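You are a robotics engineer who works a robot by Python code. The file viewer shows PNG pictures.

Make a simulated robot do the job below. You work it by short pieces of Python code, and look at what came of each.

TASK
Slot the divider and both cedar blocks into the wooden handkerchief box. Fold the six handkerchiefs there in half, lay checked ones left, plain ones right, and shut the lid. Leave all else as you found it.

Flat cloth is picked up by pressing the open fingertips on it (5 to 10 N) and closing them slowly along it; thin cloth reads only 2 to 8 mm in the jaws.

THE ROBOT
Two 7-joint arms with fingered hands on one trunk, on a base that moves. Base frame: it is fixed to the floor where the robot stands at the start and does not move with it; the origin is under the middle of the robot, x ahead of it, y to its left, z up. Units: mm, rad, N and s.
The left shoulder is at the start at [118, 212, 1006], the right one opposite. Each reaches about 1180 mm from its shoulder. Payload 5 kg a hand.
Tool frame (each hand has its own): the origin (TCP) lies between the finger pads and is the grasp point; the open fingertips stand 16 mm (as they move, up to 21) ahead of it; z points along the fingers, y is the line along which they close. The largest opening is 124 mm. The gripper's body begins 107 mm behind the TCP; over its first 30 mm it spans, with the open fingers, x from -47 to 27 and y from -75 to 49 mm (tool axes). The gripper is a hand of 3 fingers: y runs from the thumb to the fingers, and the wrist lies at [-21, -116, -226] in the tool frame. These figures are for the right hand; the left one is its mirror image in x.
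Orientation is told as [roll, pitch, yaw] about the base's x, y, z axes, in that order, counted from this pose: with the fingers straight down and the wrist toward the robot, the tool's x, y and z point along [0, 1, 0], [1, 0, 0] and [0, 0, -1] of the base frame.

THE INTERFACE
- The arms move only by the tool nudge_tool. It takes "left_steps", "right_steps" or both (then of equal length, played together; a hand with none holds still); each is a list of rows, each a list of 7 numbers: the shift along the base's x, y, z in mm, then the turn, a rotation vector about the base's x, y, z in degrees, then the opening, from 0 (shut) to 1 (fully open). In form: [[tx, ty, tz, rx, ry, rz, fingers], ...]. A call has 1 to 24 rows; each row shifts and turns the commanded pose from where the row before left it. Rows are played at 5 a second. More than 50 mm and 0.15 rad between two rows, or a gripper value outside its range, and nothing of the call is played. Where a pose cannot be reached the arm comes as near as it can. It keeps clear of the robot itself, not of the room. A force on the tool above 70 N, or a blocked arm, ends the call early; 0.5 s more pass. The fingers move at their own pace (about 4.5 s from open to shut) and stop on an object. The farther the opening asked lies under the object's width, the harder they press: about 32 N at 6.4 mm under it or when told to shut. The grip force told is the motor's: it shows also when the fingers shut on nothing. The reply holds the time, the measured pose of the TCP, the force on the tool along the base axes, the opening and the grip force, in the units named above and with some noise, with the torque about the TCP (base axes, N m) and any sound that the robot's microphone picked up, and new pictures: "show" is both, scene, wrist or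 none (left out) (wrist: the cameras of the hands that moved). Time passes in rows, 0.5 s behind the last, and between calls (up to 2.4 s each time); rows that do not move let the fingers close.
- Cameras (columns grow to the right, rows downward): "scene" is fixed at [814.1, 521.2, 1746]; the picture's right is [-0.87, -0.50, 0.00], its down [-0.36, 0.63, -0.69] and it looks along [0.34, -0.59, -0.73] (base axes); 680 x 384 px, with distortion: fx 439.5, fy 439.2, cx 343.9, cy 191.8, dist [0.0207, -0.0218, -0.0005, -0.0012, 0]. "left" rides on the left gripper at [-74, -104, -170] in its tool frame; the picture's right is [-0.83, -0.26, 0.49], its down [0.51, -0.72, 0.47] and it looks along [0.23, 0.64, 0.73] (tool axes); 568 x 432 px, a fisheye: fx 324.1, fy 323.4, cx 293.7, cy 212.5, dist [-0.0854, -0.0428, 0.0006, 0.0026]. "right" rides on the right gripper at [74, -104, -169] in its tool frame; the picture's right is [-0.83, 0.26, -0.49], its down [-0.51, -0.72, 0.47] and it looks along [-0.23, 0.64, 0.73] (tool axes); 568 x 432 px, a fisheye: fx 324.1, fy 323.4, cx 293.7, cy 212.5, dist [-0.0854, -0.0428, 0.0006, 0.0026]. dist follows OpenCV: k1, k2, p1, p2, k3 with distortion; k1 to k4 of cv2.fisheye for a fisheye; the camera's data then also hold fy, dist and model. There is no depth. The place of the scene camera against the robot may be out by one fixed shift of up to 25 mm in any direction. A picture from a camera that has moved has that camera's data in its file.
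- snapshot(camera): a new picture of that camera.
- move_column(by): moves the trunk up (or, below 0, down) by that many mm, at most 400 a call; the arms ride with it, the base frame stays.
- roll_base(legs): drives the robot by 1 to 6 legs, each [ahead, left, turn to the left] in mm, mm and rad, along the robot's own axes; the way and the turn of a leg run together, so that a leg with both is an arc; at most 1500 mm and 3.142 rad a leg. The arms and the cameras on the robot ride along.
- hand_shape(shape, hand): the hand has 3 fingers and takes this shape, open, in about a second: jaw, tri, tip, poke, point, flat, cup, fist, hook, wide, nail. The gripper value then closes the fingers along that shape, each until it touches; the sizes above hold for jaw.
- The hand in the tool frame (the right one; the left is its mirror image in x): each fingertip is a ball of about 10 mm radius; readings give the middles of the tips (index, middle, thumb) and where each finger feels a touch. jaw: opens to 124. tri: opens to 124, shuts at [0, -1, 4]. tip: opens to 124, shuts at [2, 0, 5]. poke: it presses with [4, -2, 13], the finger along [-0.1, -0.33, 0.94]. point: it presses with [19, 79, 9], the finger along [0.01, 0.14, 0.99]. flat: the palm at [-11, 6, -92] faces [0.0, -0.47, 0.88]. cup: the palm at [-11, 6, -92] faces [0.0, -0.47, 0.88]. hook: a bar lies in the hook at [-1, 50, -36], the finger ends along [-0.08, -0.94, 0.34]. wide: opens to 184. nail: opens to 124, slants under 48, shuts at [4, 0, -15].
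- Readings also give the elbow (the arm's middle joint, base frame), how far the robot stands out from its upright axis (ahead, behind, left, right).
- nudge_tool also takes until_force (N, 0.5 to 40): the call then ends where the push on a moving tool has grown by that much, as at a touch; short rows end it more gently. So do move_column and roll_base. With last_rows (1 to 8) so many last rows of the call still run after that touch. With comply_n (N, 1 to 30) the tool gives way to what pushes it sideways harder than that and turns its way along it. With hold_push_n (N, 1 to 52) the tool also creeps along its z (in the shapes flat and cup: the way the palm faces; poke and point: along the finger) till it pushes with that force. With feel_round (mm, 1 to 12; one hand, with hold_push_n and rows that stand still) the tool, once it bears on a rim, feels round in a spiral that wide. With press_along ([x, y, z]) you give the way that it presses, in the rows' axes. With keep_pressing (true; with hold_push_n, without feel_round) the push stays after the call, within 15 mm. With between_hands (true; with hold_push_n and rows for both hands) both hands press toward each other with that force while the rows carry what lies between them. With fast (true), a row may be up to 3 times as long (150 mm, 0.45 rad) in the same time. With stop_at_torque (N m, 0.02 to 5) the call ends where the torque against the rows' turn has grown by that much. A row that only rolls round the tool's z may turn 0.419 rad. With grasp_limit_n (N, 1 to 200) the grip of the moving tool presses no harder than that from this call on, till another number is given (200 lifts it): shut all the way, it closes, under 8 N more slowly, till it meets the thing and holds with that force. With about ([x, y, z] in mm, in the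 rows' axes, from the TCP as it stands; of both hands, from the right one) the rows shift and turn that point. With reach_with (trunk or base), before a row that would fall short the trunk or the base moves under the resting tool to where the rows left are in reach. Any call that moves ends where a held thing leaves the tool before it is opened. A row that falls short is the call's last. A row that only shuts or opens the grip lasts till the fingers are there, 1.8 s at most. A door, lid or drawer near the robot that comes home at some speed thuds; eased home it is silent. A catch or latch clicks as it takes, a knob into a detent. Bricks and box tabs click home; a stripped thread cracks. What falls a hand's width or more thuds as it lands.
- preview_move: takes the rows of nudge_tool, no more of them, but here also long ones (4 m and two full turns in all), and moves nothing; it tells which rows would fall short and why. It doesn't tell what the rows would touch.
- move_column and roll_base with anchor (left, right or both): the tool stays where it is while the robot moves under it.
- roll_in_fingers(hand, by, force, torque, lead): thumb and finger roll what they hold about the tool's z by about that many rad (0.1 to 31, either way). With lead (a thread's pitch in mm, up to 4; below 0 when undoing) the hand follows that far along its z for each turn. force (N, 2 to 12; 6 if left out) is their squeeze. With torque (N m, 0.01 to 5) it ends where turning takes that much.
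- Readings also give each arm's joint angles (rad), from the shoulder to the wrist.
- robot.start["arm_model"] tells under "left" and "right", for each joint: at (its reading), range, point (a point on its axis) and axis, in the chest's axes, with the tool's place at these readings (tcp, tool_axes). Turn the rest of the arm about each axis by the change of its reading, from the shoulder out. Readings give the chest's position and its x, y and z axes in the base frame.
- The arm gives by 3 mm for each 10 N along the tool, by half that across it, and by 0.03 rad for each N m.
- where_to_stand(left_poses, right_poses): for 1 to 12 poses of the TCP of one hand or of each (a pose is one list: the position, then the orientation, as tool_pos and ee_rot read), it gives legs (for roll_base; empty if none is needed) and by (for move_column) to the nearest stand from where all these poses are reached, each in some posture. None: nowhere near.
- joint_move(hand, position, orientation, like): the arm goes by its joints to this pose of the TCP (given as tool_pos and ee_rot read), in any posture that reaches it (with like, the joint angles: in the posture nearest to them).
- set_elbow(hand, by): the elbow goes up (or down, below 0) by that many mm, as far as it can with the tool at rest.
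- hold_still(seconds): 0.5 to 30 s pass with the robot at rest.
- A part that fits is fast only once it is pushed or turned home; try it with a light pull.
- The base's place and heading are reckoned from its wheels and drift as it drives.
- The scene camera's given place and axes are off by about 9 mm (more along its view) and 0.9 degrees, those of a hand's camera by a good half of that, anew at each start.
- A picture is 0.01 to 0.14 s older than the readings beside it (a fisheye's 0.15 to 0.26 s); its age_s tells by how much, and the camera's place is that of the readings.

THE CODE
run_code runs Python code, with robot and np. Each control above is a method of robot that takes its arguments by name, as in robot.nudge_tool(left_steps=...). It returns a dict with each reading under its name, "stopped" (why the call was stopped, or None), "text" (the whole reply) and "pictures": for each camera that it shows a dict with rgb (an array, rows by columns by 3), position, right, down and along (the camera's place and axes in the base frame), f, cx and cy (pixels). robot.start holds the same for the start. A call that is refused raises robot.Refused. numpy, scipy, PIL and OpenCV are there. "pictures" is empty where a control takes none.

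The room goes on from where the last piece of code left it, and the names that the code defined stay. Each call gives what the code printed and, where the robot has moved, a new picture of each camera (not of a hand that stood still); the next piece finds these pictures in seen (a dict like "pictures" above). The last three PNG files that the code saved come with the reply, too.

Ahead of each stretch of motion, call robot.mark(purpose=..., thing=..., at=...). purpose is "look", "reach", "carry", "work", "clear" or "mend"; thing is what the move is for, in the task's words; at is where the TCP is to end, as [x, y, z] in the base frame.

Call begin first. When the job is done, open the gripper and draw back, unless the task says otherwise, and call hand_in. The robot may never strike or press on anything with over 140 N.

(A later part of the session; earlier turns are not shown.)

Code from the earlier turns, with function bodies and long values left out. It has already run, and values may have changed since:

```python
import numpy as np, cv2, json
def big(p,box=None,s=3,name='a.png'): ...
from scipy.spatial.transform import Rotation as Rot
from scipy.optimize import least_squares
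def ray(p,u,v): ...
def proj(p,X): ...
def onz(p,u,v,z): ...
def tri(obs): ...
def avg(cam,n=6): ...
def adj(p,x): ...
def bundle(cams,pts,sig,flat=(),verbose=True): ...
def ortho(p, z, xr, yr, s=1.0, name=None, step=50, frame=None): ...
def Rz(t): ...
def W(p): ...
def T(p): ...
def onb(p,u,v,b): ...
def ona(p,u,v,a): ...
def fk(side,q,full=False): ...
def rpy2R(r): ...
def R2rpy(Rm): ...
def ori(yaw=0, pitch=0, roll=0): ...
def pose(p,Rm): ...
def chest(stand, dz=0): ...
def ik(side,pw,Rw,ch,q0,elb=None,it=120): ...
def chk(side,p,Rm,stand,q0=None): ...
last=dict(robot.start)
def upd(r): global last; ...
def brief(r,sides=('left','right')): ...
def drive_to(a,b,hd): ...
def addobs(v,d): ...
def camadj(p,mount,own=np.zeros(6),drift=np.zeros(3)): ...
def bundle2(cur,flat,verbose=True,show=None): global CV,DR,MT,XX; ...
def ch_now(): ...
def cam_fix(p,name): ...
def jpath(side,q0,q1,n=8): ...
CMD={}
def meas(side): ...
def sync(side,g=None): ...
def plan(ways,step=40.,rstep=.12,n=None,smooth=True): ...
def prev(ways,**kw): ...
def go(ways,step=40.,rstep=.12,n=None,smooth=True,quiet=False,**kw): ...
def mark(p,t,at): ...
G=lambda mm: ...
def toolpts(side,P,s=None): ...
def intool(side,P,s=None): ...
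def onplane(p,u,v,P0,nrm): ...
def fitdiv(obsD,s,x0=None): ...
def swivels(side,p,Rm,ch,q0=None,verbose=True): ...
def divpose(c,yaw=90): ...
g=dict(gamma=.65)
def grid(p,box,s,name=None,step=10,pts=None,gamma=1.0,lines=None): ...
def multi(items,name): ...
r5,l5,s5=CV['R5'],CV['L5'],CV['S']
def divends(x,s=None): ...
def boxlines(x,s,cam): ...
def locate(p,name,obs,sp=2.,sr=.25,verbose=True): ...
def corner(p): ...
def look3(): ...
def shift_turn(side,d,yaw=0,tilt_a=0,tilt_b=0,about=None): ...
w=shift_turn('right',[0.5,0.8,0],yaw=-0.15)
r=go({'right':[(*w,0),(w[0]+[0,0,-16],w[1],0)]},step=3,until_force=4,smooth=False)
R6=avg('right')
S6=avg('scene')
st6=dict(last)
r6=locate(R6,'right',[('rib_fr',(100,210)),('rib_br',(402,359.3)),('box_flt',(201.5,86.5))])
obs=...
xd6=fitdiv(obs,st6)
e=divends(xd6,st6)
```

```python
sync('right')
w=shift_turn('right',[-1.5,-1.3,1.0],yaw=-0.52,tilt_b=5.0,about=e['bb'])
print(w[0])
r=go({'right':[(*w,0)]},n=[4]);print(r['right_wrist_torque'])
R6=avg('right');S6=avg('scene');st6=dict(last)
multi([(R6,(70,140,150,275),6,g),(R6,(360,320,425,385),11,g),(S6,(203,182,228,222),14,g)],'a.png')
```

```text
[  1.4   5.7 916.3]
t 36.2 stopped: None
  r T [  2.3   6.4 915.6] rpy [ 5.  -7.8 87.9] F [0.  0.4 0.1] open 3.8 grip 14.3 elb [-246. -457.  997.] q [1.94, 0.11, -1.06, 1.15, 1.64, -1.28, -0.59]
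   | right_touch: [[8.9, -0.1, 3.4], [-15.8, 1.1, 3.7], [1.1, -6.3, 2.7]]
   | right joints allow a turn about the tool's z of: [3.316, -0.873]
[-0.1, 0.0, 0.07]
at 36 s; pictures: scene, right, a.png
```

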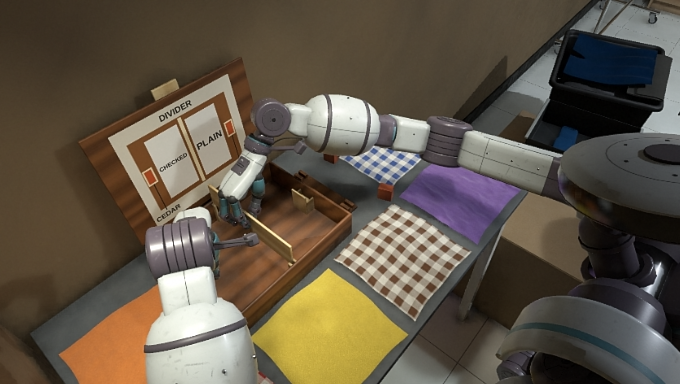

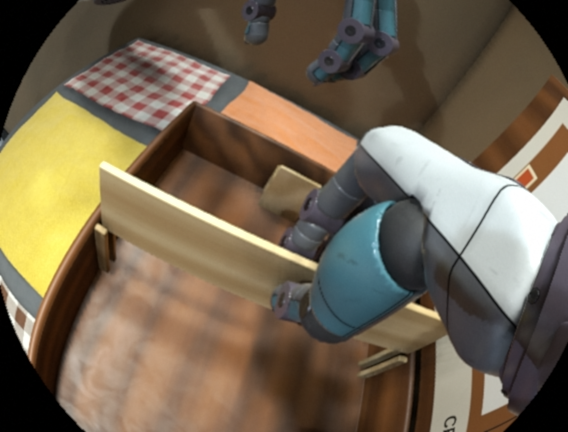

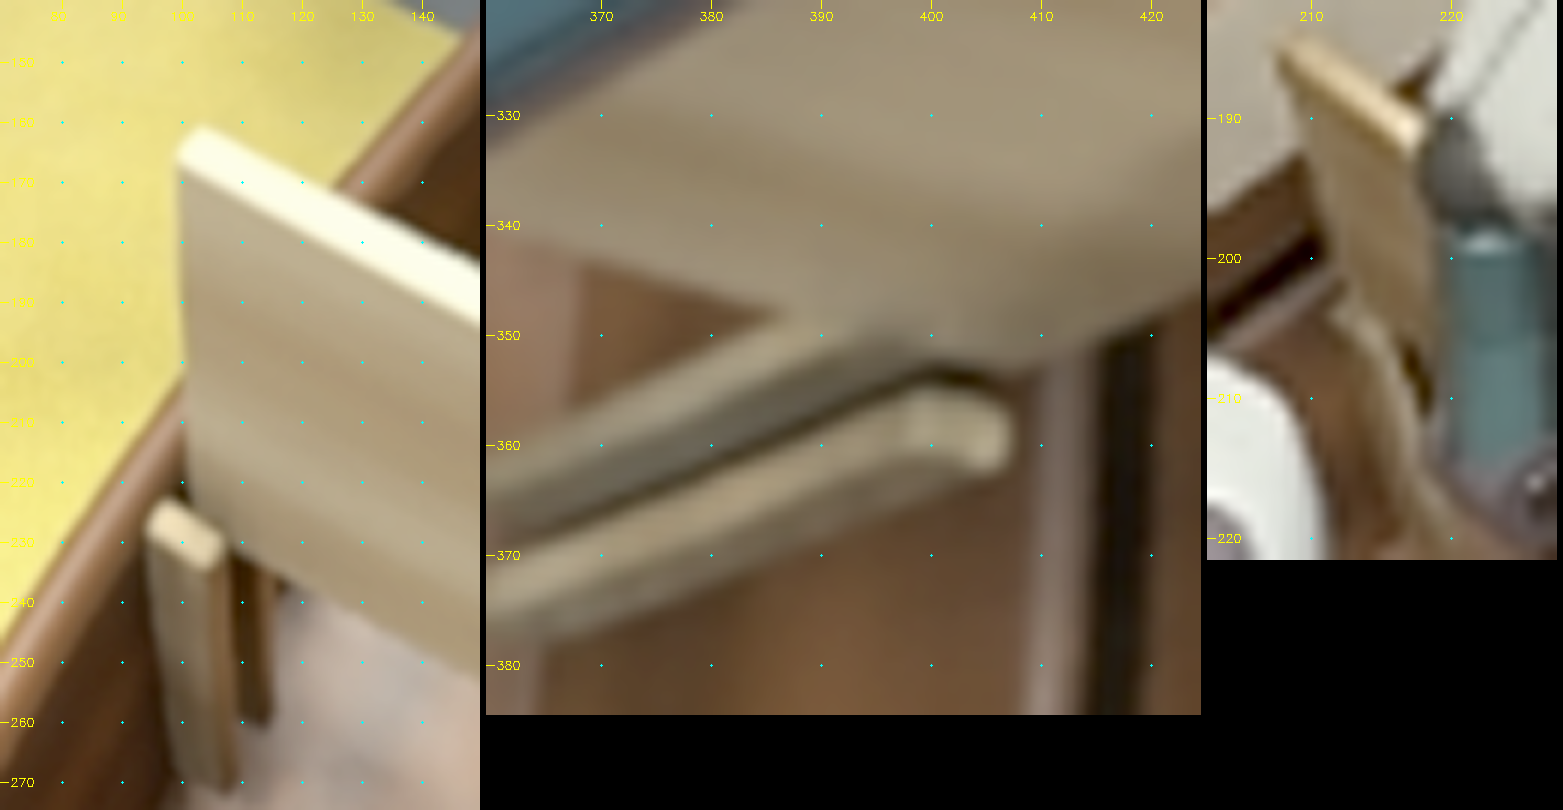

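```python
w=shift_turn('right',[-0.5,-1.3,0])
r=go({'right':[(*w,0),(w[0]+[0,0,-12],w[1],0)]},step=3,until_force=4,smooth=False);print(r['right_wrist_torque'])
R6=avg('right');S6=avg('scene');st6=dict(last)
multi([(R6,(70,140,150,275),6,g),(R6,(360,320,425,385),11,g),(S6,(203,182,228,222),14,g)],'a.png')
```

```text
t 37.7 stopped: None
  r T [  2.3   4.5 903.9] rpy [ 5.1 -7.8 87.9] F [ 0.3  0.2 -0.5] open 3.8 grip 14.2 elb [-249. -458.  990.] q [1.93, 0.11, -1.06, 1.16, 1.63, -1.28, -0.6]
   | right_touch: [[9.3, -0.1, 4.3], [-16.0, 2.2, 4.3], [0.8, -5.1, 3.3]]
   | right joints allow a turn about the tool's z of: [3.316, -1.047]
[-0.02, 0.03, 0.03]
at 38 s; pictures: scene, right, a.png
```

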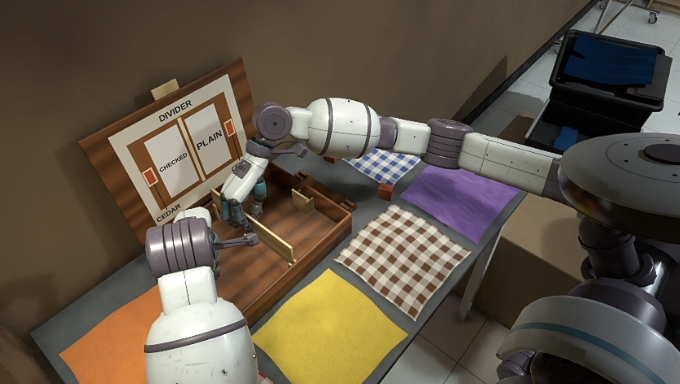

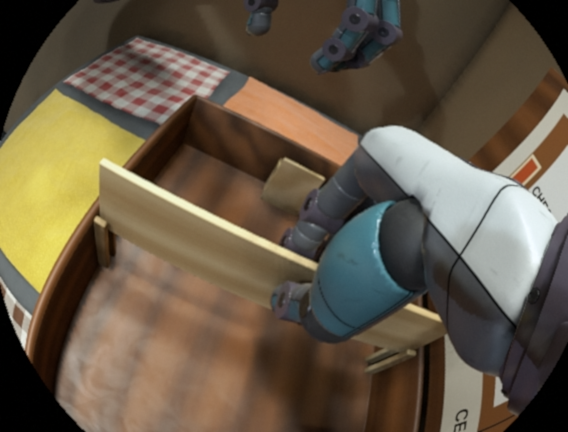

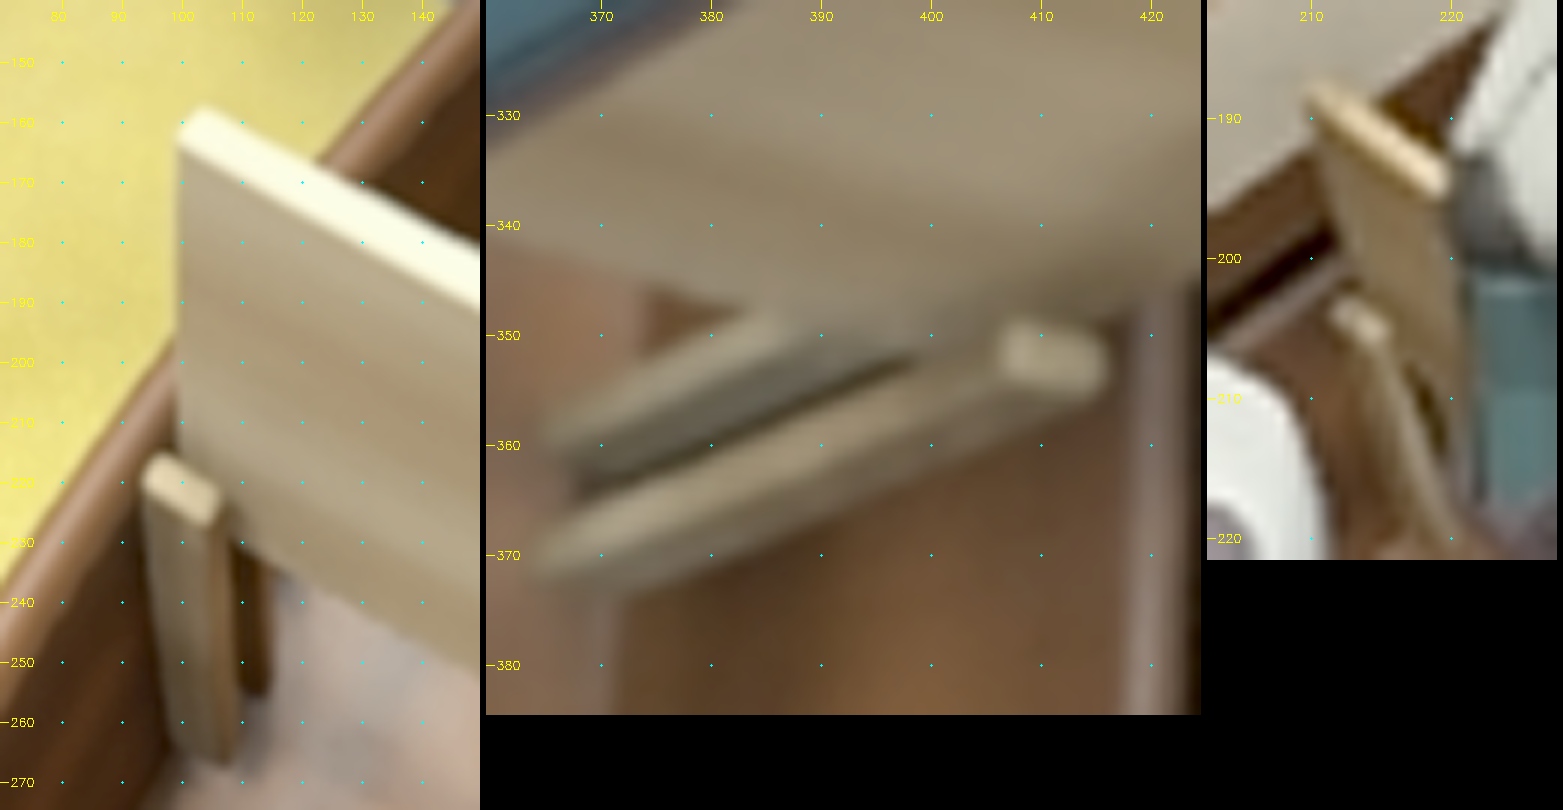

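```python
w=shift_turn('right',[0,0.6,-14],tilt_a=-1.2,tilt_b=1.0)
r=go({'right':[(*w,0),(w[0]+[0,0,-30],w[1],0),(w[0]+[0,0,-48],w[1],0)]},step=[5,5,3],until_force=8,smooth=False);print(r['right_wrist_torque'])
R6=avg('right');S6=avg('scene');L6=avg('left');st6=dict(last)
multi([(R6,(70,140,150,275),6,g),(R6,(370,280,470,385),8,g)],'a.png')
multi([(L6,(455,200,525,280),8,g),(S6,(265,230,310,280),11,g),(S6,(195,185,235,230),11,g)],'b.png')
```

```text
t 41.4 stopped: stopped in row 15 (right hand): the force on the tool changed by as much as was asked; the commanded pose now lies on the row's line, as far along as the tool got
  r T [  1.5   6.  850.1] rpy [ 6.2 -6.7 87.9] F [0.7 0.3 1.3] open 4.1 grip 13.9 elb [-254. -454.  967.] q [1.88, 0.1, -1.09, 1.13, 1.62, -1.25, -0.63]
   | right_touch: [[8.8, 0.3, 3.9], [-15.5, 1.0, 2.7], [1.2, -5.7, 2.7]]
   | right joints allow a turn about the tool's z of: [2.618, -0.873]
   | stopped in row 15 (right hand): the force on the tool changed by as much as was asked; the commanded pose now lies on the row's line, as far along as the tool got
[-0.05, 0.01, 0.04]
at 41 s; pictures: scene, right, a.png, b.png
```

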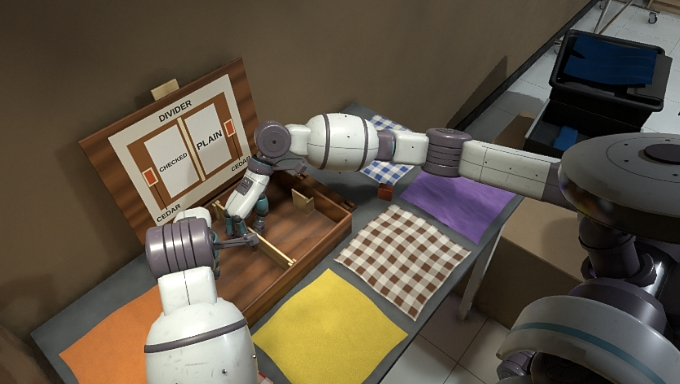

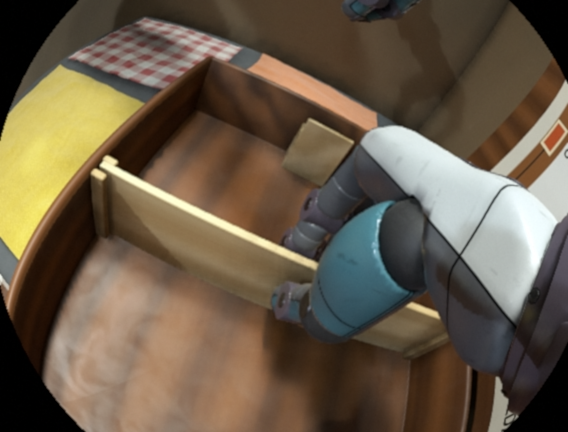

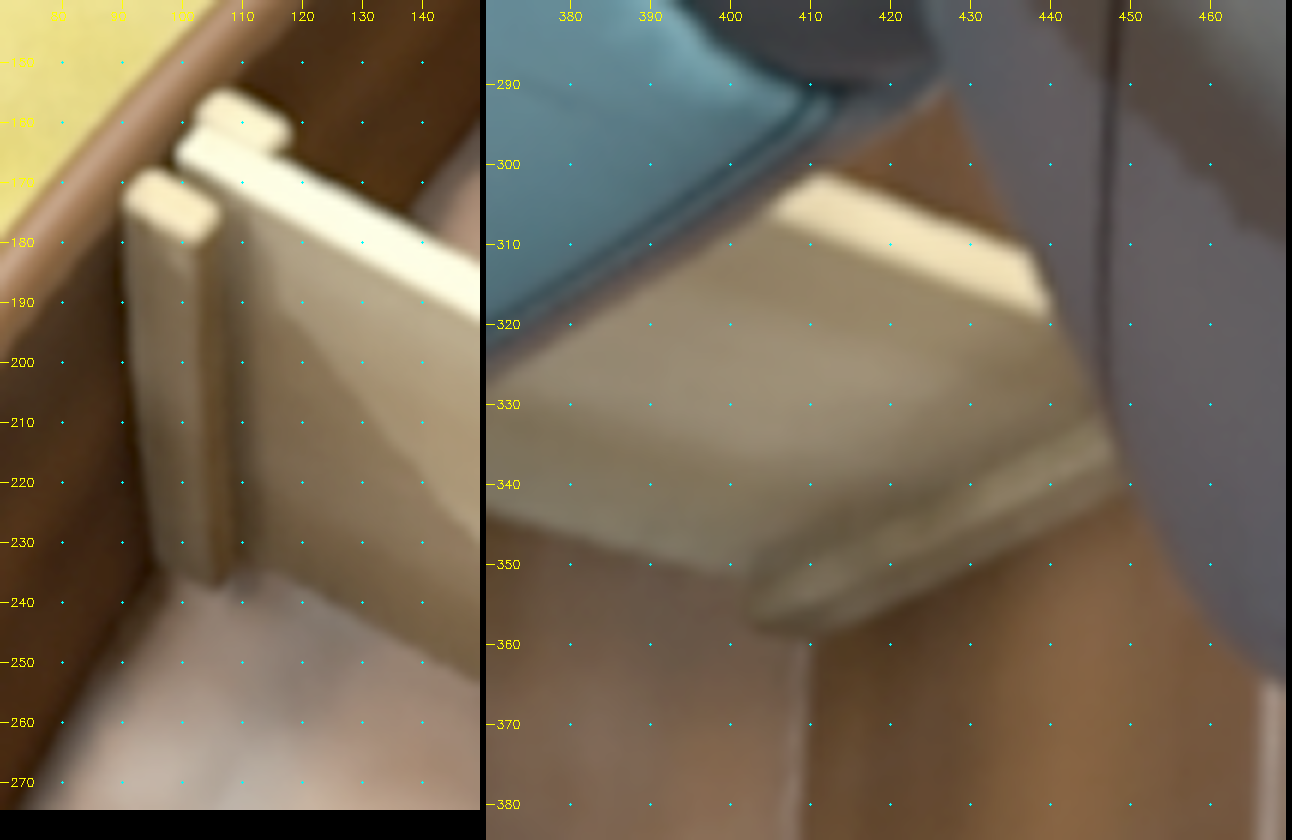

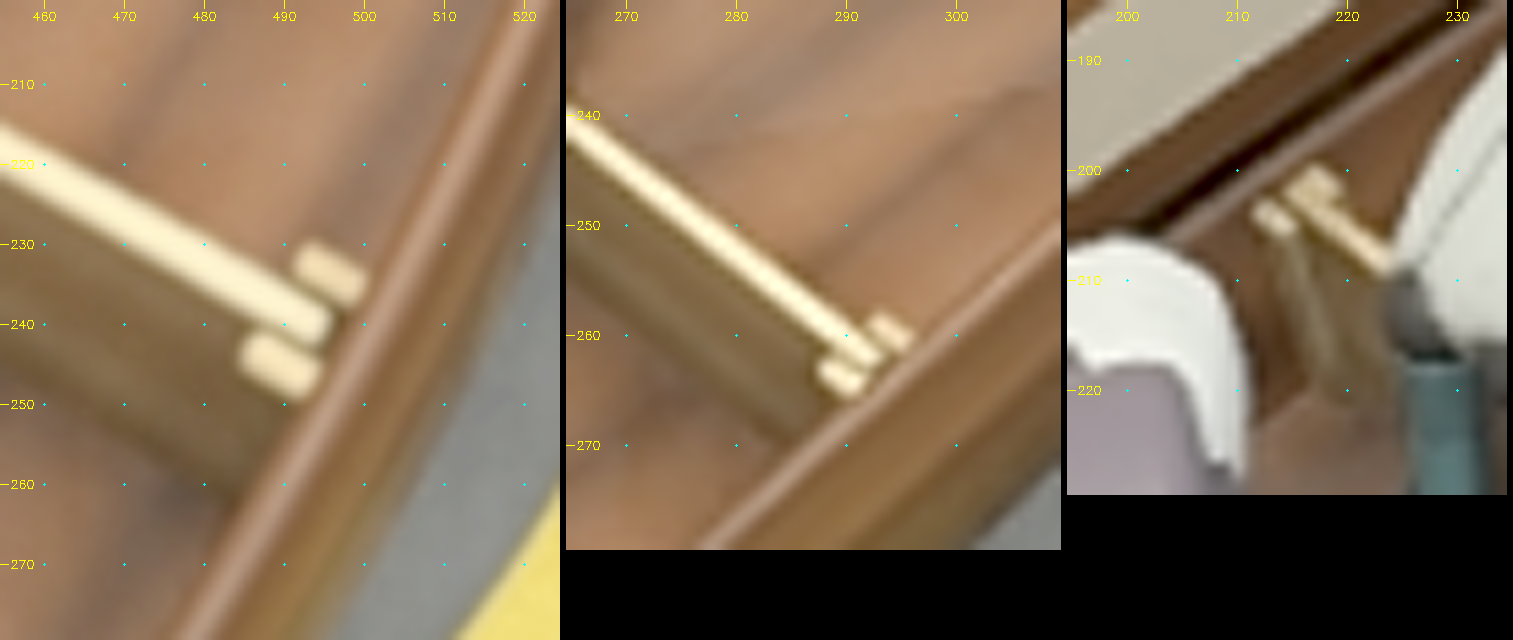

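```python
mark('clear','divider',[0,-60,935])
r=go({'right':[(None,None,G(30))]},n=[1],quiet=True,grasp_limit_n=200)
r=go({'right':[([1.5,3,895],None,G(34)),([5,-70,940],ori(72,3),G(50))]},step=25)
mark('reach','cedar block',[77,-370,830])
r=upd(robot.hand_shape(shape='tip',hand='right'));brief(r,['right']);print(r['right_fingertips']);CMD['right'][2]=1.
for n in ('bA','bB'):
    c=[T(XX[n+'_'+k]) for k in('fl','fr','nr','nl')];d=(c[0]+c[1]-c[2]-c[3])/2;w_=(c[0]+c[3]-c[1]-c[2])/2
    print(n,np.mean(c,0),np.degrees(np.arctan2(d[1],d[0])),np.degrees(np.arctan2(-w_[0],w_[1])),np.linalg.norm(d),np.linalg.norm(w_))
l2=CV['L2']
for n,o in dict(Rnear_out=[(l2,393.5,320),(l5,477.5,110),(s5,312.7,196.5)],Rfar_out=[(l2,379,286),(s5,300,188.3)],Rwall_near=[(l2,367.5,328.5),(l5,470,109.5),(s5,307.5,199)],Lfar_in=[(l5,302,296),(s5,193,275)],Lfar_out=[(l5,288.5,307),(s5,184.7,280.5)],Lnear_in=[(l5,326,315.5),(s5,204.5,286)],Lfloor=[(l5,307.5,303.5),(s5,194.5,281)]).items():
    x,e_=tri(o);print(n,T(x),e_)
```

```text
t 44.4 stopped: None
  r T [  4.8 -71.1 940. ] rpy [ 0.1 -3.  72.1] F [0.2 0.4 0.2] open 46.0 grip 0.0 elb [-254. -542. 1015.] q [1.98, 0.29, -1.11, 1.42, 1.44, -1.24, -0.21]
   | right joints allow a turn about the tool's z of: [3.491, -1.571]
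t 45.3 stopped: None
  r T [  5.  -70.6 939.6] rpy [ 0.2 -2.8 72.2] F [0.3 0.4 0.3] open 115.9 grip 0.1 elb [-253. -541. 1015.] q [1.98, 0.29, -1.11, 1.42, 1.44, -1.24, -0.22]
[[-0.7, 70.3, 2.2], [-12.8, -4.8, -52.2], [-0.3, -70.6, 2.1]]
bA [  75.  -370.2  835.2] 8.431929316210159 9.911917421031863 39.004514019733975 23.055714179440905
bB [-146.4 -354.4  834.3] 20.423473221078588 18.62146232939093 39.505196353956805 22.616425784371053
Rnear_out [ -25.6 -186.9  848.2] [0.8, 1.0, 1.0]
Rfar_out [  20.9 -186.8  849.5] [0.2, 0.2]
Rwall_near [ -28.3 -161.3  867.3] [3.2, 1.4, 4.5]
Lfar_in [ 15.9 169.8 852.4] [0.4, 0.4]
Lfar_out [ 18.8 190.9 853. ] [0.2, 0.2]
Lnear_in [-21.  168.2 841.8] [0.6, 0.6]
Lfloor [ 13.4 173.7 835.2] [0.6, 0.6]
at 45 s; pictures: scene, right
```

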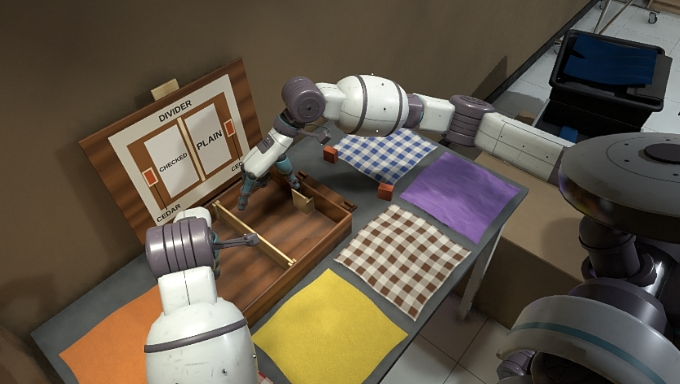

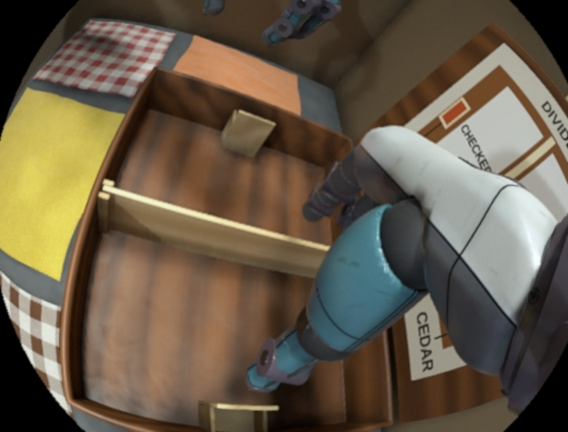

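```python
r=go({'right':[([40,-260,935],ori(30,0),G(58)),([75,-370,880],ori(9,0),G(58))]},step=[30,22])
print(r['right_fingertips'])
R7=avg('right');L7=avg('left');S7=avg('scene');st7=dict(last);r7=cam_fix(R7,'right')
bA=[XX['bA_'+k] for k in('fl','fr','nr','nl')]
grid(R7,(180,200,380,400),6,'a.png',gamma=.7,pts=proj(r7,np.r_[bA,toolpts('right',last['right_fingertips'])]))
```

```text
t 50.4 stopped: None
  r T [  75.2 -370.9  878.8] rpy [0.  0.1 8.8] F [0.4 0.4 0. ] open 57.4 grip 0.0 elb [-337. -718. 1004.] q [1.91, 0.7, -1.15, 1.64, 0.94, -1.33, 0.73]
   | right joints allow a turn about the tool's z of: [2.793, -3.142]
[[0.0, 37.8, 4.9], [-13.0, -3.7, -57.3], [0.0, -40.3, 2.4]]
at 50 s; pictures: scene, right, a.png
```

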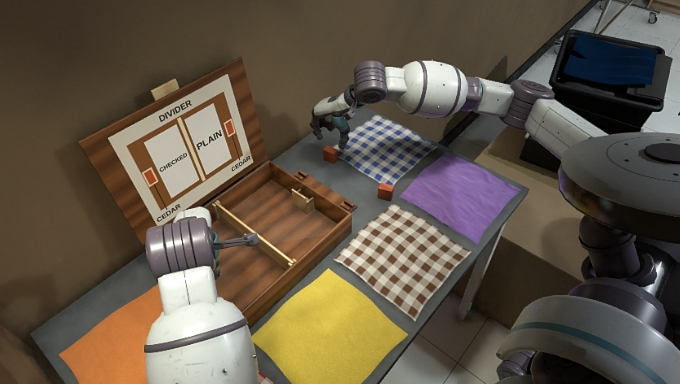

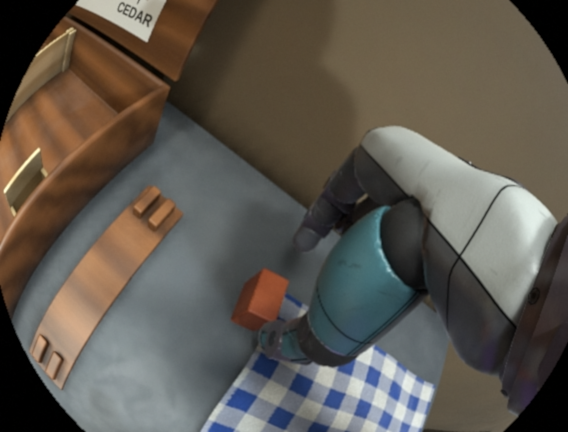

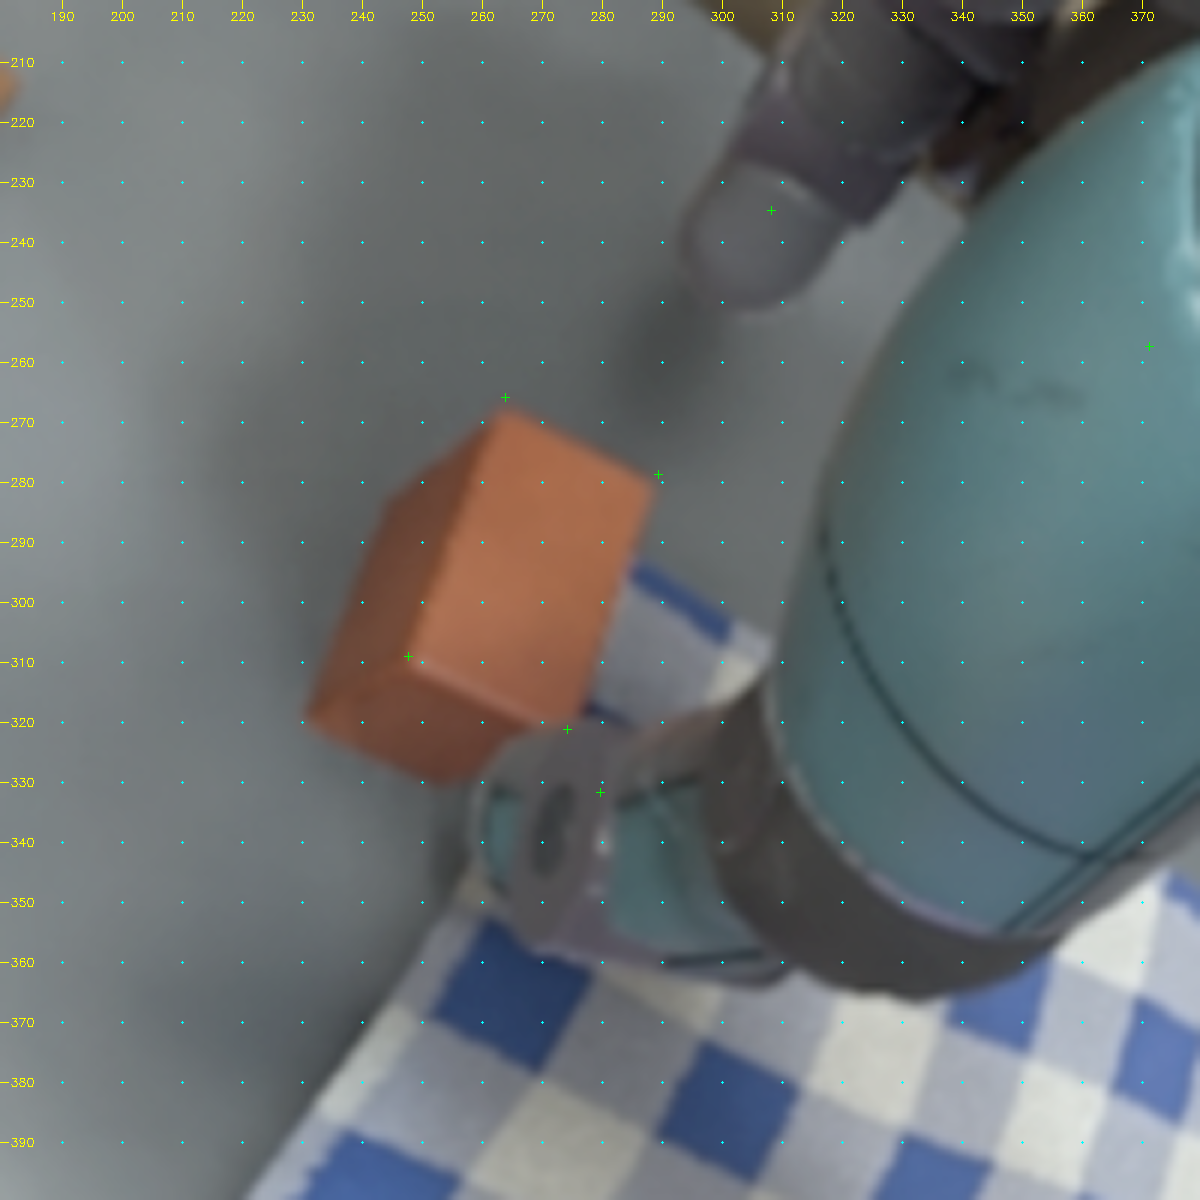

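```python
r=go({'right':[([75,-370.2,832],None,G(58))]},step=12,quiet=True)
r=go({'right':[(None,None,0)]},n=[2],grasp_limit_n=14);print(r['right_fingertips'])
if 30<r['right_opening']<45:
    mark('carry','cedar block',[-1,-176,864])
    r=go({'right':[([70,-365,895],None,0),([30,-270,925],ori(4,0),0),([-1,-177,915],ori(0,0),0)]},step=[22,28,20]);print(r['right_fingertips'])
R7=avg('right');L7=avg('left');S7=avg('scene');st7=dict(last);r7=cam_fix(R7,'right')
multi([(R7,(200,230,330,380),7,g),(L7,(420,30,500,150),7,g)],'a.png')
grid(S7,(275,155,335,220),14,'b.png',gamma=.7)
```

```text
t 53.8 stopped: None
  r T [  74.8 -371.1  831.1] rpy [0.1 0.2 9. ] F [0.4 0.2 0.1] open 34.8 grip 14.1 elb [-343. -721.  985.] q [1.86, 0.7, -1.18, 1.64, 0.9, -1.26, 0.74]
   | left_mean force: [-0.1, -0.19, 0.17]
   | right_mean force: [0.41, 0.01, 0.29]
   | right_touch: [[1.0, 19.2, 5.6], -, [0.1, -20.8, 2.4]]
   | right joints allow a turn about the tool's z of: [2.618, -3.142]
[[1.5, 24.3, 4.9], [-12.1, -3.8, -65.9], [-0.4, -28.5, 3.1]]
t 56.7 stopped: None
  r T [  -0.6 -177.9  914. ] rpy [-0.1  0.1 -0.1] F [ 0.5  0.5 -0.2] open 34.8 grip 13.9 elb [-269. -596. 1017.] q [1.98, 0.41, -1.22, 1.74, 0.81, -1.64, 1.17]
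   | right_touch: [[1.0, 19.3, 4.9], -, [0.7, -21.3, 3.1]]
   | right joints allow a turn about the tool's z of: [2.094, -3.665]
[[1.5, 24.3, 4.9], [-13.2, -2.7, -71.0], [-0.4, -28.5, 3.1]]
at 57 s; pictures: scene, right, a.png, b.png
```

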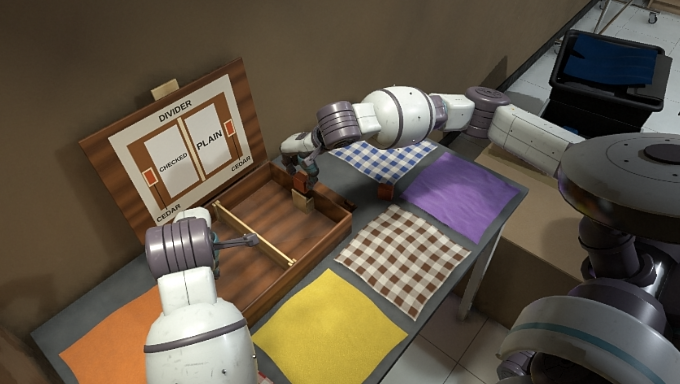

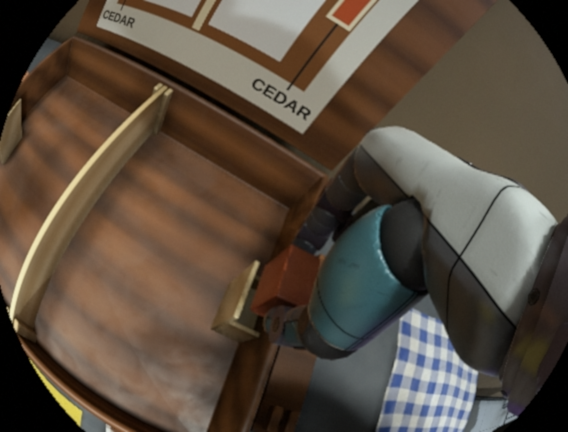

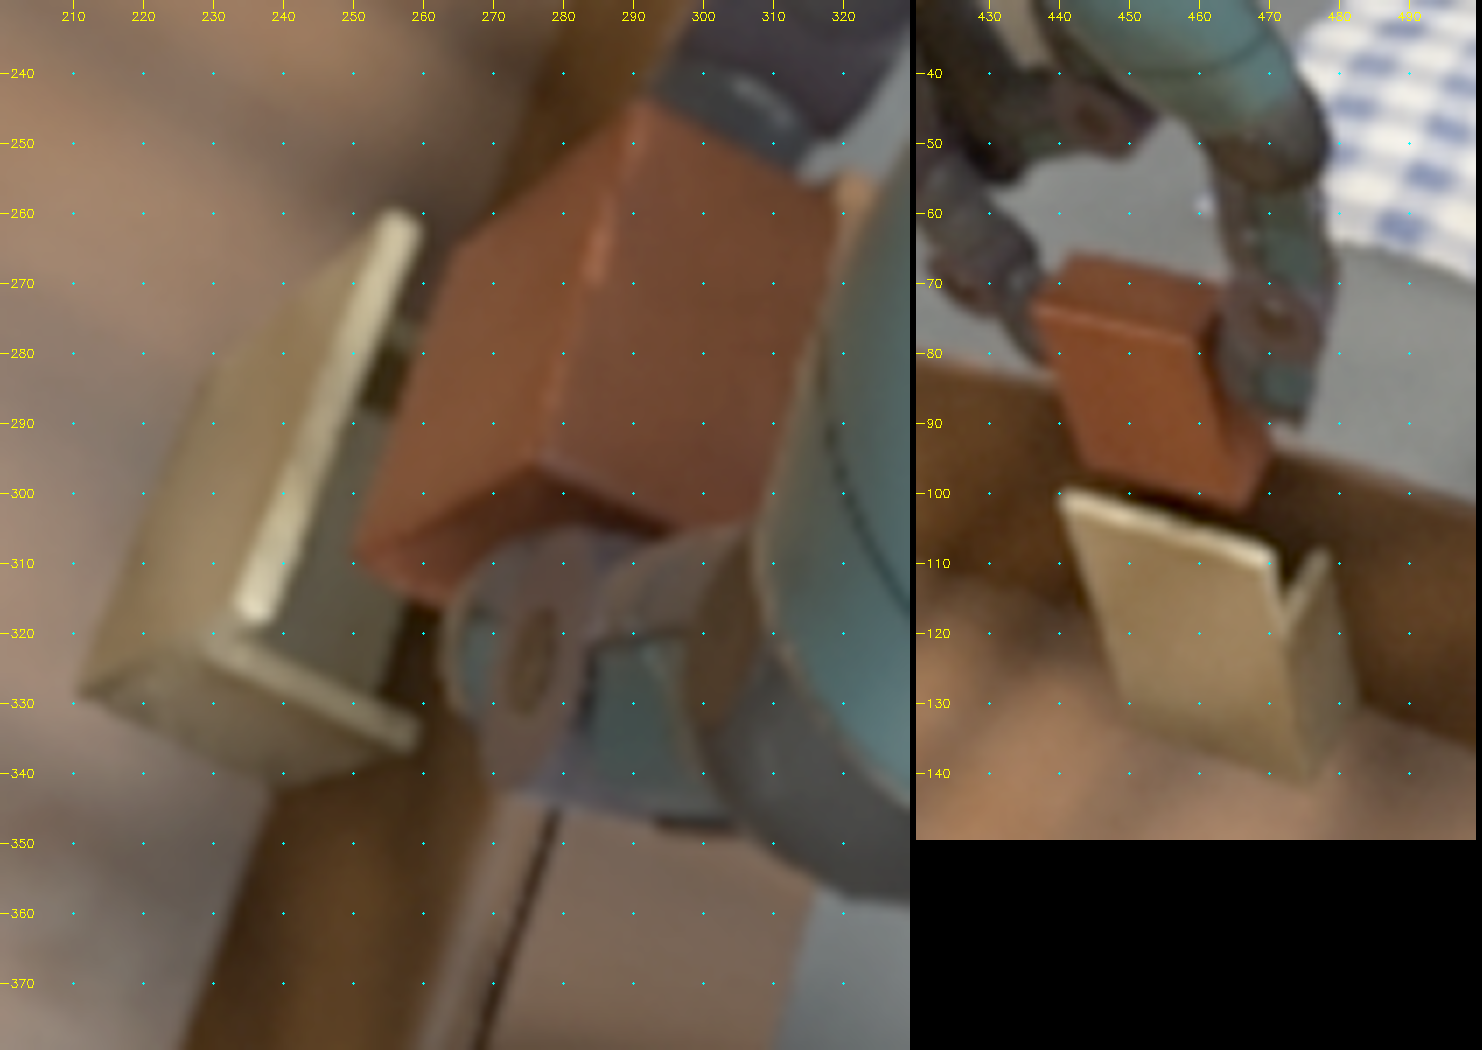

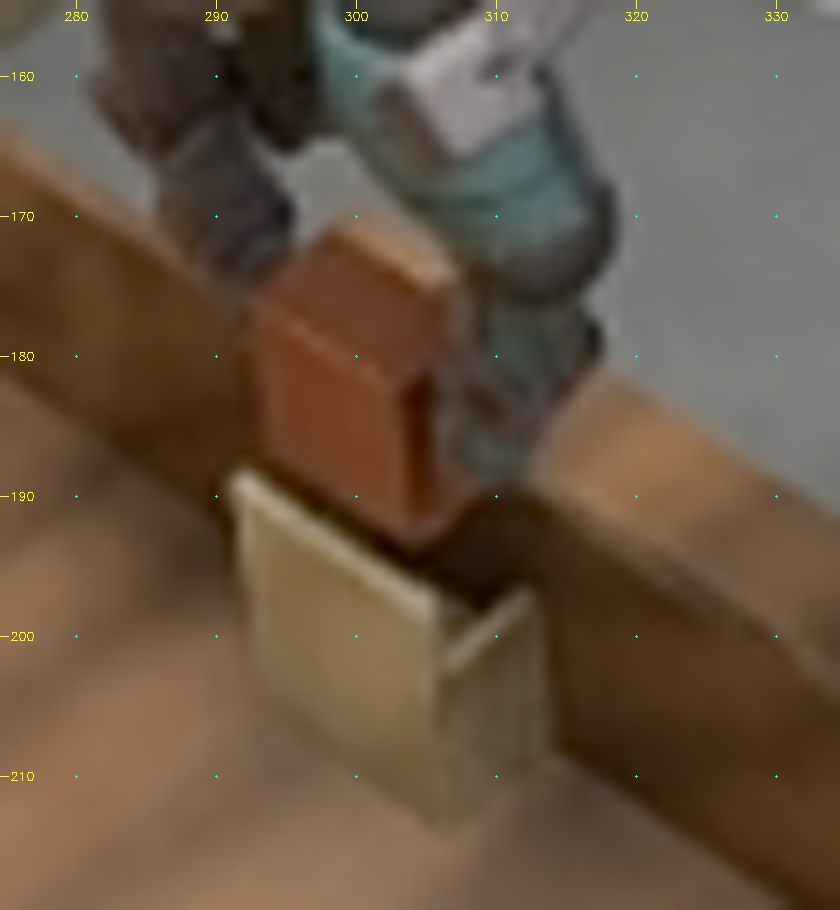

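```python
def fitbox(obs,dims,c0,sd=.7,verbose=True):
    def res(x):
        Rm=Rot.from_rotvec(x[3:6]).as_matrix();r=[]
        for c,sg,uv,w in obs: r+=list(w*(proj(c,W(x[:3]+Rm@(np.array(sg)*x[6:9]/2)))[0]-uv))
        return np.r_[r,(x[6:9]-dims)/sd]
    f=least_squares(res,np.r_[c0,0,0,0,dims]);
    if verbose: print('centre',f.x[:3],'rot',np.degrees(f.x[3:6]),'dims',f.x[6:],'res',f.fun.round(1))
    return f.x
r7=locate(R7,'right',[('pkR_far',(256.5,261.5)),('lab_br',(304.5,132.5))])
xb=fitbox([(r7,(1,1,1),(291.3,243.7),1),(r7,(-1,1,1),(276.5,296),1),(r7,(1,1,-1),(264.8,264.5),1),(r7,(-1,1,-1),(249.7,310),1),(r7,(1,-1,1),(319.5,258),1),
 (l5,(1,1,1),(436,73.5),.7),(l5,(-1,1,1),(459.5,78.5),.7),(l5,(1,1,-1),(443.5,96),.7),(l5,(-1,1,-1),(466,102.5),.7),(l5,(1,-1,1),(442,65.5),.7)],[38.5,22.5,41],[0,-177,897])
for n,uv,z in [('far out',(254,259.3),867.5),('far in',(259.7,261.5),867.5),('near out',(232.7,317.3),867.5),('near in',(238,319.3),867.5),('side in L',(231,320.5),850),('side in R',(260,333),850),('side out L',(228.5,324),850),('side out R',(258.7,337.3),850),('foot L',(210.3,329),801),('foot R',(238.5,342),801),('rim in',(269.7,340),870.5),('rim out',(278.7,345),870.5)]:
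    print(n,T(onz(r7,*uv,z)))
print('far in',T(tri([(r7,254,259.3),(l5,439.8,102)])[0]),'near',T(tri([(r7,232.7,317.3),(l5,470,110.5)])[0]),'side',T(tri([(r7,258.7,337.3),(l5,478.5,108.5)])[0]),'foot',T(tri([(r7,210.3,329),(l5,475.7,142.3)])[0]))
```

```text
cam [5.88, -3.09, -4.08, -0.1, 0.33, 0.38] res [0.9, -0.6, -1.1, 0.7]
centre [   0.9 -176.7  896.9] rot [ 0.2 -0.2  2.7] dims [38.4 22.4 41.1] res [ 0.1 -0.1 -0.3  0.3 -0.2  0.1  0.1  0.1  0.2  0.3 -0.4  0.3 -0.5 -0.1
 -0.3  0.1 -0.5 -0.7 -0.7  0.4 -0.1 -0.2  0.1]
far out [  24.3 -157.7  867.5]
far in [  25.  -162.6  867.5]
near out [ -26.5 -159.1  867.5]
near in [ -26.1 -163.2  867.5]
side in L [ -23.8 -163.1  850. ]
side in R [ -22.9 -188.3  850. ]
side out L [ -27.4 -162.2  850. ]
side out R [ -26.7 -188.5  850. ]
foot L [ -25.3 -160.1  801. ]
foot R [ -25.  -188.9  801. ]
rim in [ -31.3 -189.8  870.5]
rim out [ -32.2 -197.7  870.5]
far in [  23.6 -157.1  869.5] near [ -27.4 -159.2  868.1] side [ -26.8 -189.   849. ] foot [ -25.8 -159.8  802.5]
at 57 s; pictures: none, as the robot has not moved
```

```python
w=shift_turn('right',[-1.9,0.6,-3],yaw=-2.0)
r=go({'right':[(*w,0),(w[0]+[0,0,-52],w[1],0)]},step=4,n=[2,None],until_force=4,smooth=False);print(r['right_wrist_torque'])
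R8=avg('right');L8=avg('left');S8=avg('scene')
multi([(R8,(220,210,340,370),6,g),(L8,(420,60,500,150),8,g)],'a.png')
```

```text
t 60.1 stopped: stopped in row 15 (right hand): the force on the tool changed by as much as was asked; the commanded pose now lies on the row's line, as far along as the tool got
  r T [  -2.6 -176.4  867.4] rpy [ 0.   0.1 -1.9] F [0.5 0.5 0.5] open 34.8 grip 14.0 elb [-274. -597.  992.] q [1.93, 0.41, -1.25, 1.75, 0.75, -1.62, 1.22]
   | right_touch: [[1.1, 18.8, 5.1], -, [0.5, -20.8, 2.4]]
   | right joints allow a turn about the tool's z of: [2.269, -3.84]
   | stopped in row 15 (right hand): the force on the tool changed by as much as was asked; the commanded pose now lies on the row's line, as far along as the tool got
[-0.04, 0.03, -0.02]
at 60 s; pictures: scene, right, a.png
```

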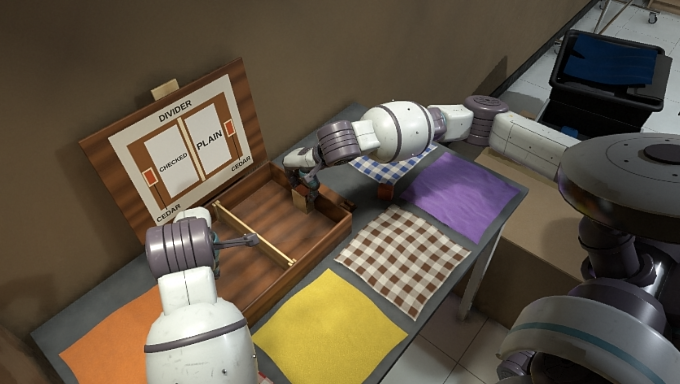

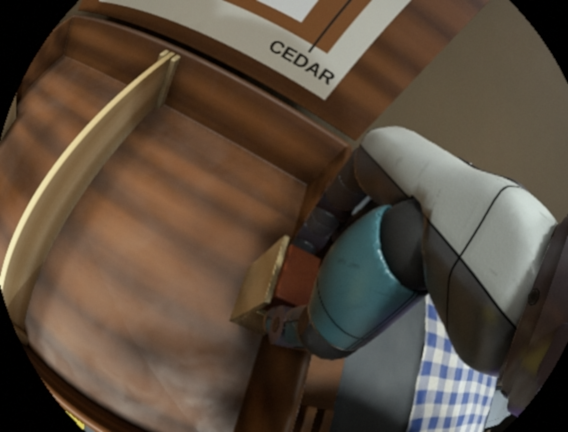

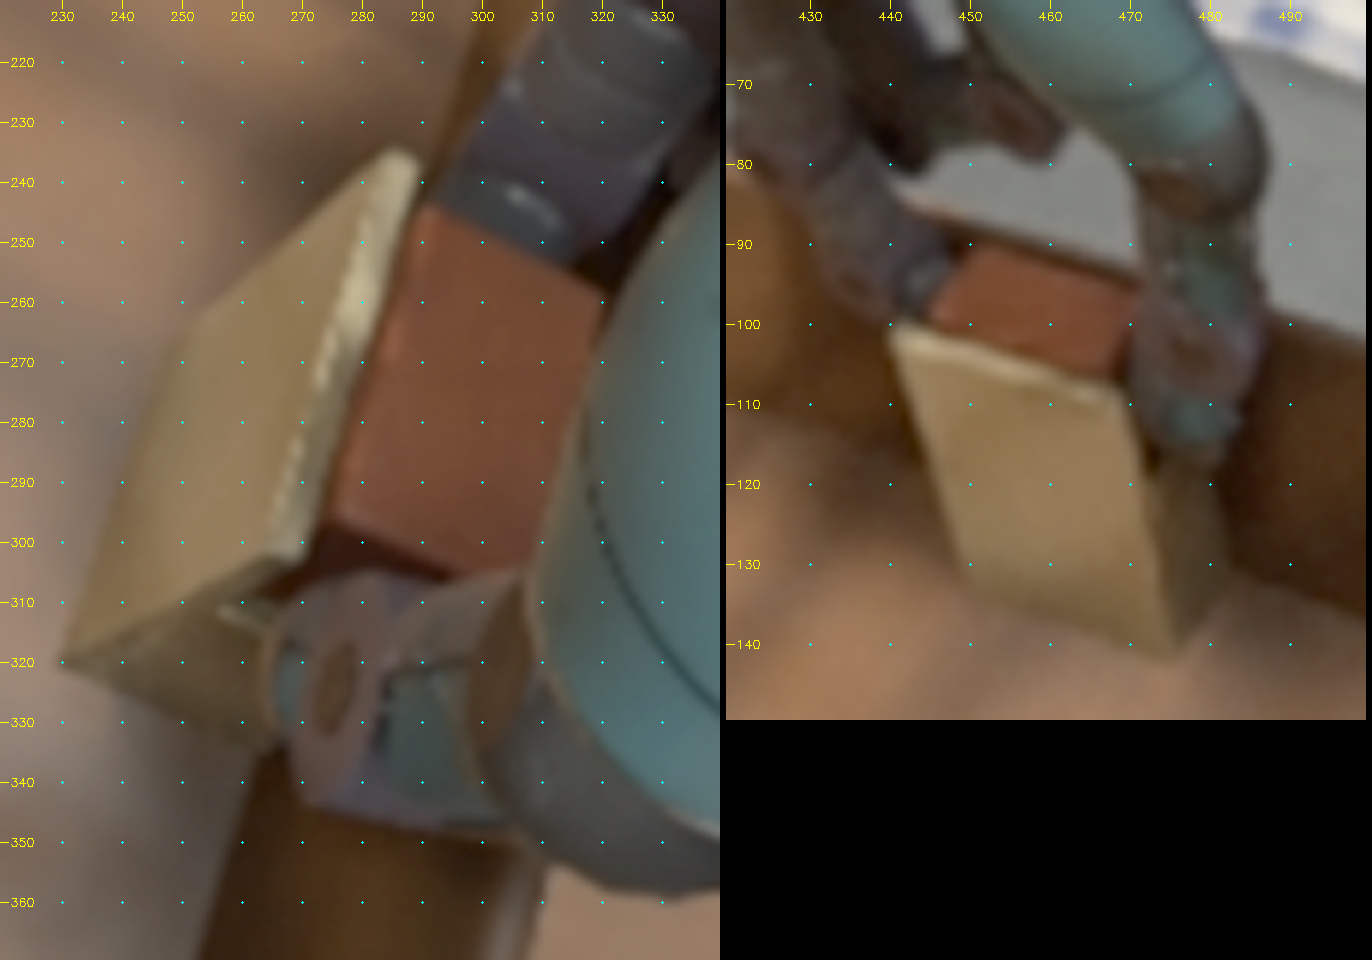

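```python
mark('clear','cedar block',[-20,-470,985])
r=go({'right':[(None,None,G(50))]},n=[1],quiet=True,grasp_limit_n=200)
r=go({'right':[(T(CMD['right'][0])+[0,0,30],None,G(52)),([-5,-200,935],ori(5),G(52))]},step=[12,25])
R8=avg('right');L8=avg('left');S8=avg('scene')
multi([(R8,(170,220,290,380),6,g),(L8,(420,60,500,150),8,g)],'a.png')
def body(side,pT,Rm,q=None,ch=None,op=40):
    """spheres (table frame) for hand, camera, wrist and arm"""
    m=1 if side=='right' else -1;h=op/2+10
    loc=[((-3,h,3),14),((-3,h+16,-35),24),((-3,30,-75),27),((0,-h,3),12),((0,-h-14,-25),16),((0,-52,-65),21),((0,-48,-105),27),((-10,10,-110),35),((-14,-30,-140),40),((-21,-75,-172),42),((-21,-116,-226),62),((78,-114,-182),26),((45,-100,-185),12)]
    Pw=np.array([[m*x,y,z] for (x,y,z),_ in loc])@Rm.T+W(pT);out=[(T(p),r_) for p,(_,r_) in zip(Pw,loc)]
    if q is not None:
        Cm,Cp=ch;Pj=T(fk(side,q,True)[2]@Cm.T+Cp)
        for s,r_ in((.2,48),(.4,68),(.55,68),(.75,50),(1,65)): out.append((Pj[5]+(Pj[3]-Pj[5])*s,r_))
        for s in(.3,.6): out.append((Pj[3]+(Pj[1]-Pj[3])*s,55))
    return out
def roomclear(sp,lid=True):
    best={}
    for i,(p,r_) in enumerate(sp):
        d={'back':211-p[0],'left':500-p[1]}
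        if i>=9: 
            if p[0]>-450-r_ and p[1]>-650-r_: d['table']=p[2]-795
            d['box']=np.linalg.norm(np.maximum(np.abs(p-[0,2,833])-[152,199,38],0))
        if lid:
            n_=np.array([-np.cos(.09),0,np.sin(.09)]);u=np.array([np.sin(.09),0,np.cos(.09)]);v=p-[158,2,872]
            d['lid']=np.linalg.norm([v@n_,max(abs(v[1])-199,0),max(v@u-335,-v@u,0)])
        for k,x in d.items():
            if k not in best or x-r_<best[k][0]: best[k]=(round(x-r_),i)
    return best
def pairclear(a,b): return min((round(np.linalg.norm(p-q)-r1-r2),i,j) for i,(p,r1) in enumerate(a) for j,(q,r2) in enumerate(b))
def check(ways,ch=None,q0=None,every=2,lid=True,**kw):
    rows,_=plan(ways,**kw);ch=ch or ch_now();st_={s:[CMD[s][0].copy(),CMD[s][1].copy(),np.array(last[s+'_joint angles']) if q0 is None else q0[s],CMD[s][2]] for s in('left','right')}
    N=len(next(iter(rows.values())))
    for i in range(N):
        sp={};er={}
        for s in st_:
            if s in rows:
                r_=rows[s][i];st_[s][0]+=r_[:3];st_[s][1]=Rot.from_rotvec(np.radians(r_[3:6])).as_matrix()@st_[s][1];st_[s][3]=r_[6]
            st_[s][2],er[s],Pj=ik(s,st_[s][0],st_[s][1],ch,st_[s][2]);sp[s]=body(s,T(st_[s][0]),st_[s][1],st_[s][2],ch,st_[s][3]*124)
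        if i%every==0 or i==N-1:
            f=lambda s:'%s e%.0f elb%s %s'%(s[0],er[s],sp[s][17][0].round().astype(int).tolist(),{k:v for k,v in roomclear(sp[s],lid).items() if v[0]<40})
            print(i,pairclear(sp['left'],sp['right']),f('left'),'|',f('right'))
ways={'right':[([-10,-380,985],ori(25),G(52)),([-10,-500,1000],ori(40),G(52))],'left':[([-120,-120,965],ori(0),G(58)),([-146.4,-354.4,880],ori(19.5),G(58))]}
check(ways,step=30,every=3)
```

```text
t 63.3 stopped: None
  r T [  -5.5 -201.   934.3] rpy [0.  0.  4.7] F [0.7 0.  0. ] open 50.8 grip 0.0 elb [-278. -622. 1024.] q [2.0, 0.47, -1.19, 1.78, 0.86, -1.61, 1.08]
   | right joints allow a turn about the tool's z of: [2.443, -3.665]
0 (226, 11, 11) l e0 elb[-502, 393, 971] {} | r e0 elb[-286, -641, 1027] {}
3 (195, 11, 11) l e0 elb[-458, 363, 960] {} | r e0 elb[-312, -691, 1033] {}
6 (163, 11, 11) l e0 elb[-404, 315, 949] {} | r e0 elb[-340, -732, 1037] {}
9 (131, 11, 11) l e0 elb[-351, 249, 941] {} | r e0 elb[-366, -764, 1040] {}
12 (107, 11, 11) l e0 elb[-309, 201, 972] {} | r e0 elb[-389, -787, 1043] {}
15 (95, 11, 11) l e0 elb[-273, 142, 1015] {} | r e0 elb[-408, -804, 1044] {}
18 (100, 11, 11) l e0 elb[-249, 65, 1041] {} | r e0 elb[-422, -815, 1045] {}
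at 63 s; pictures: scene, right, a.png
```

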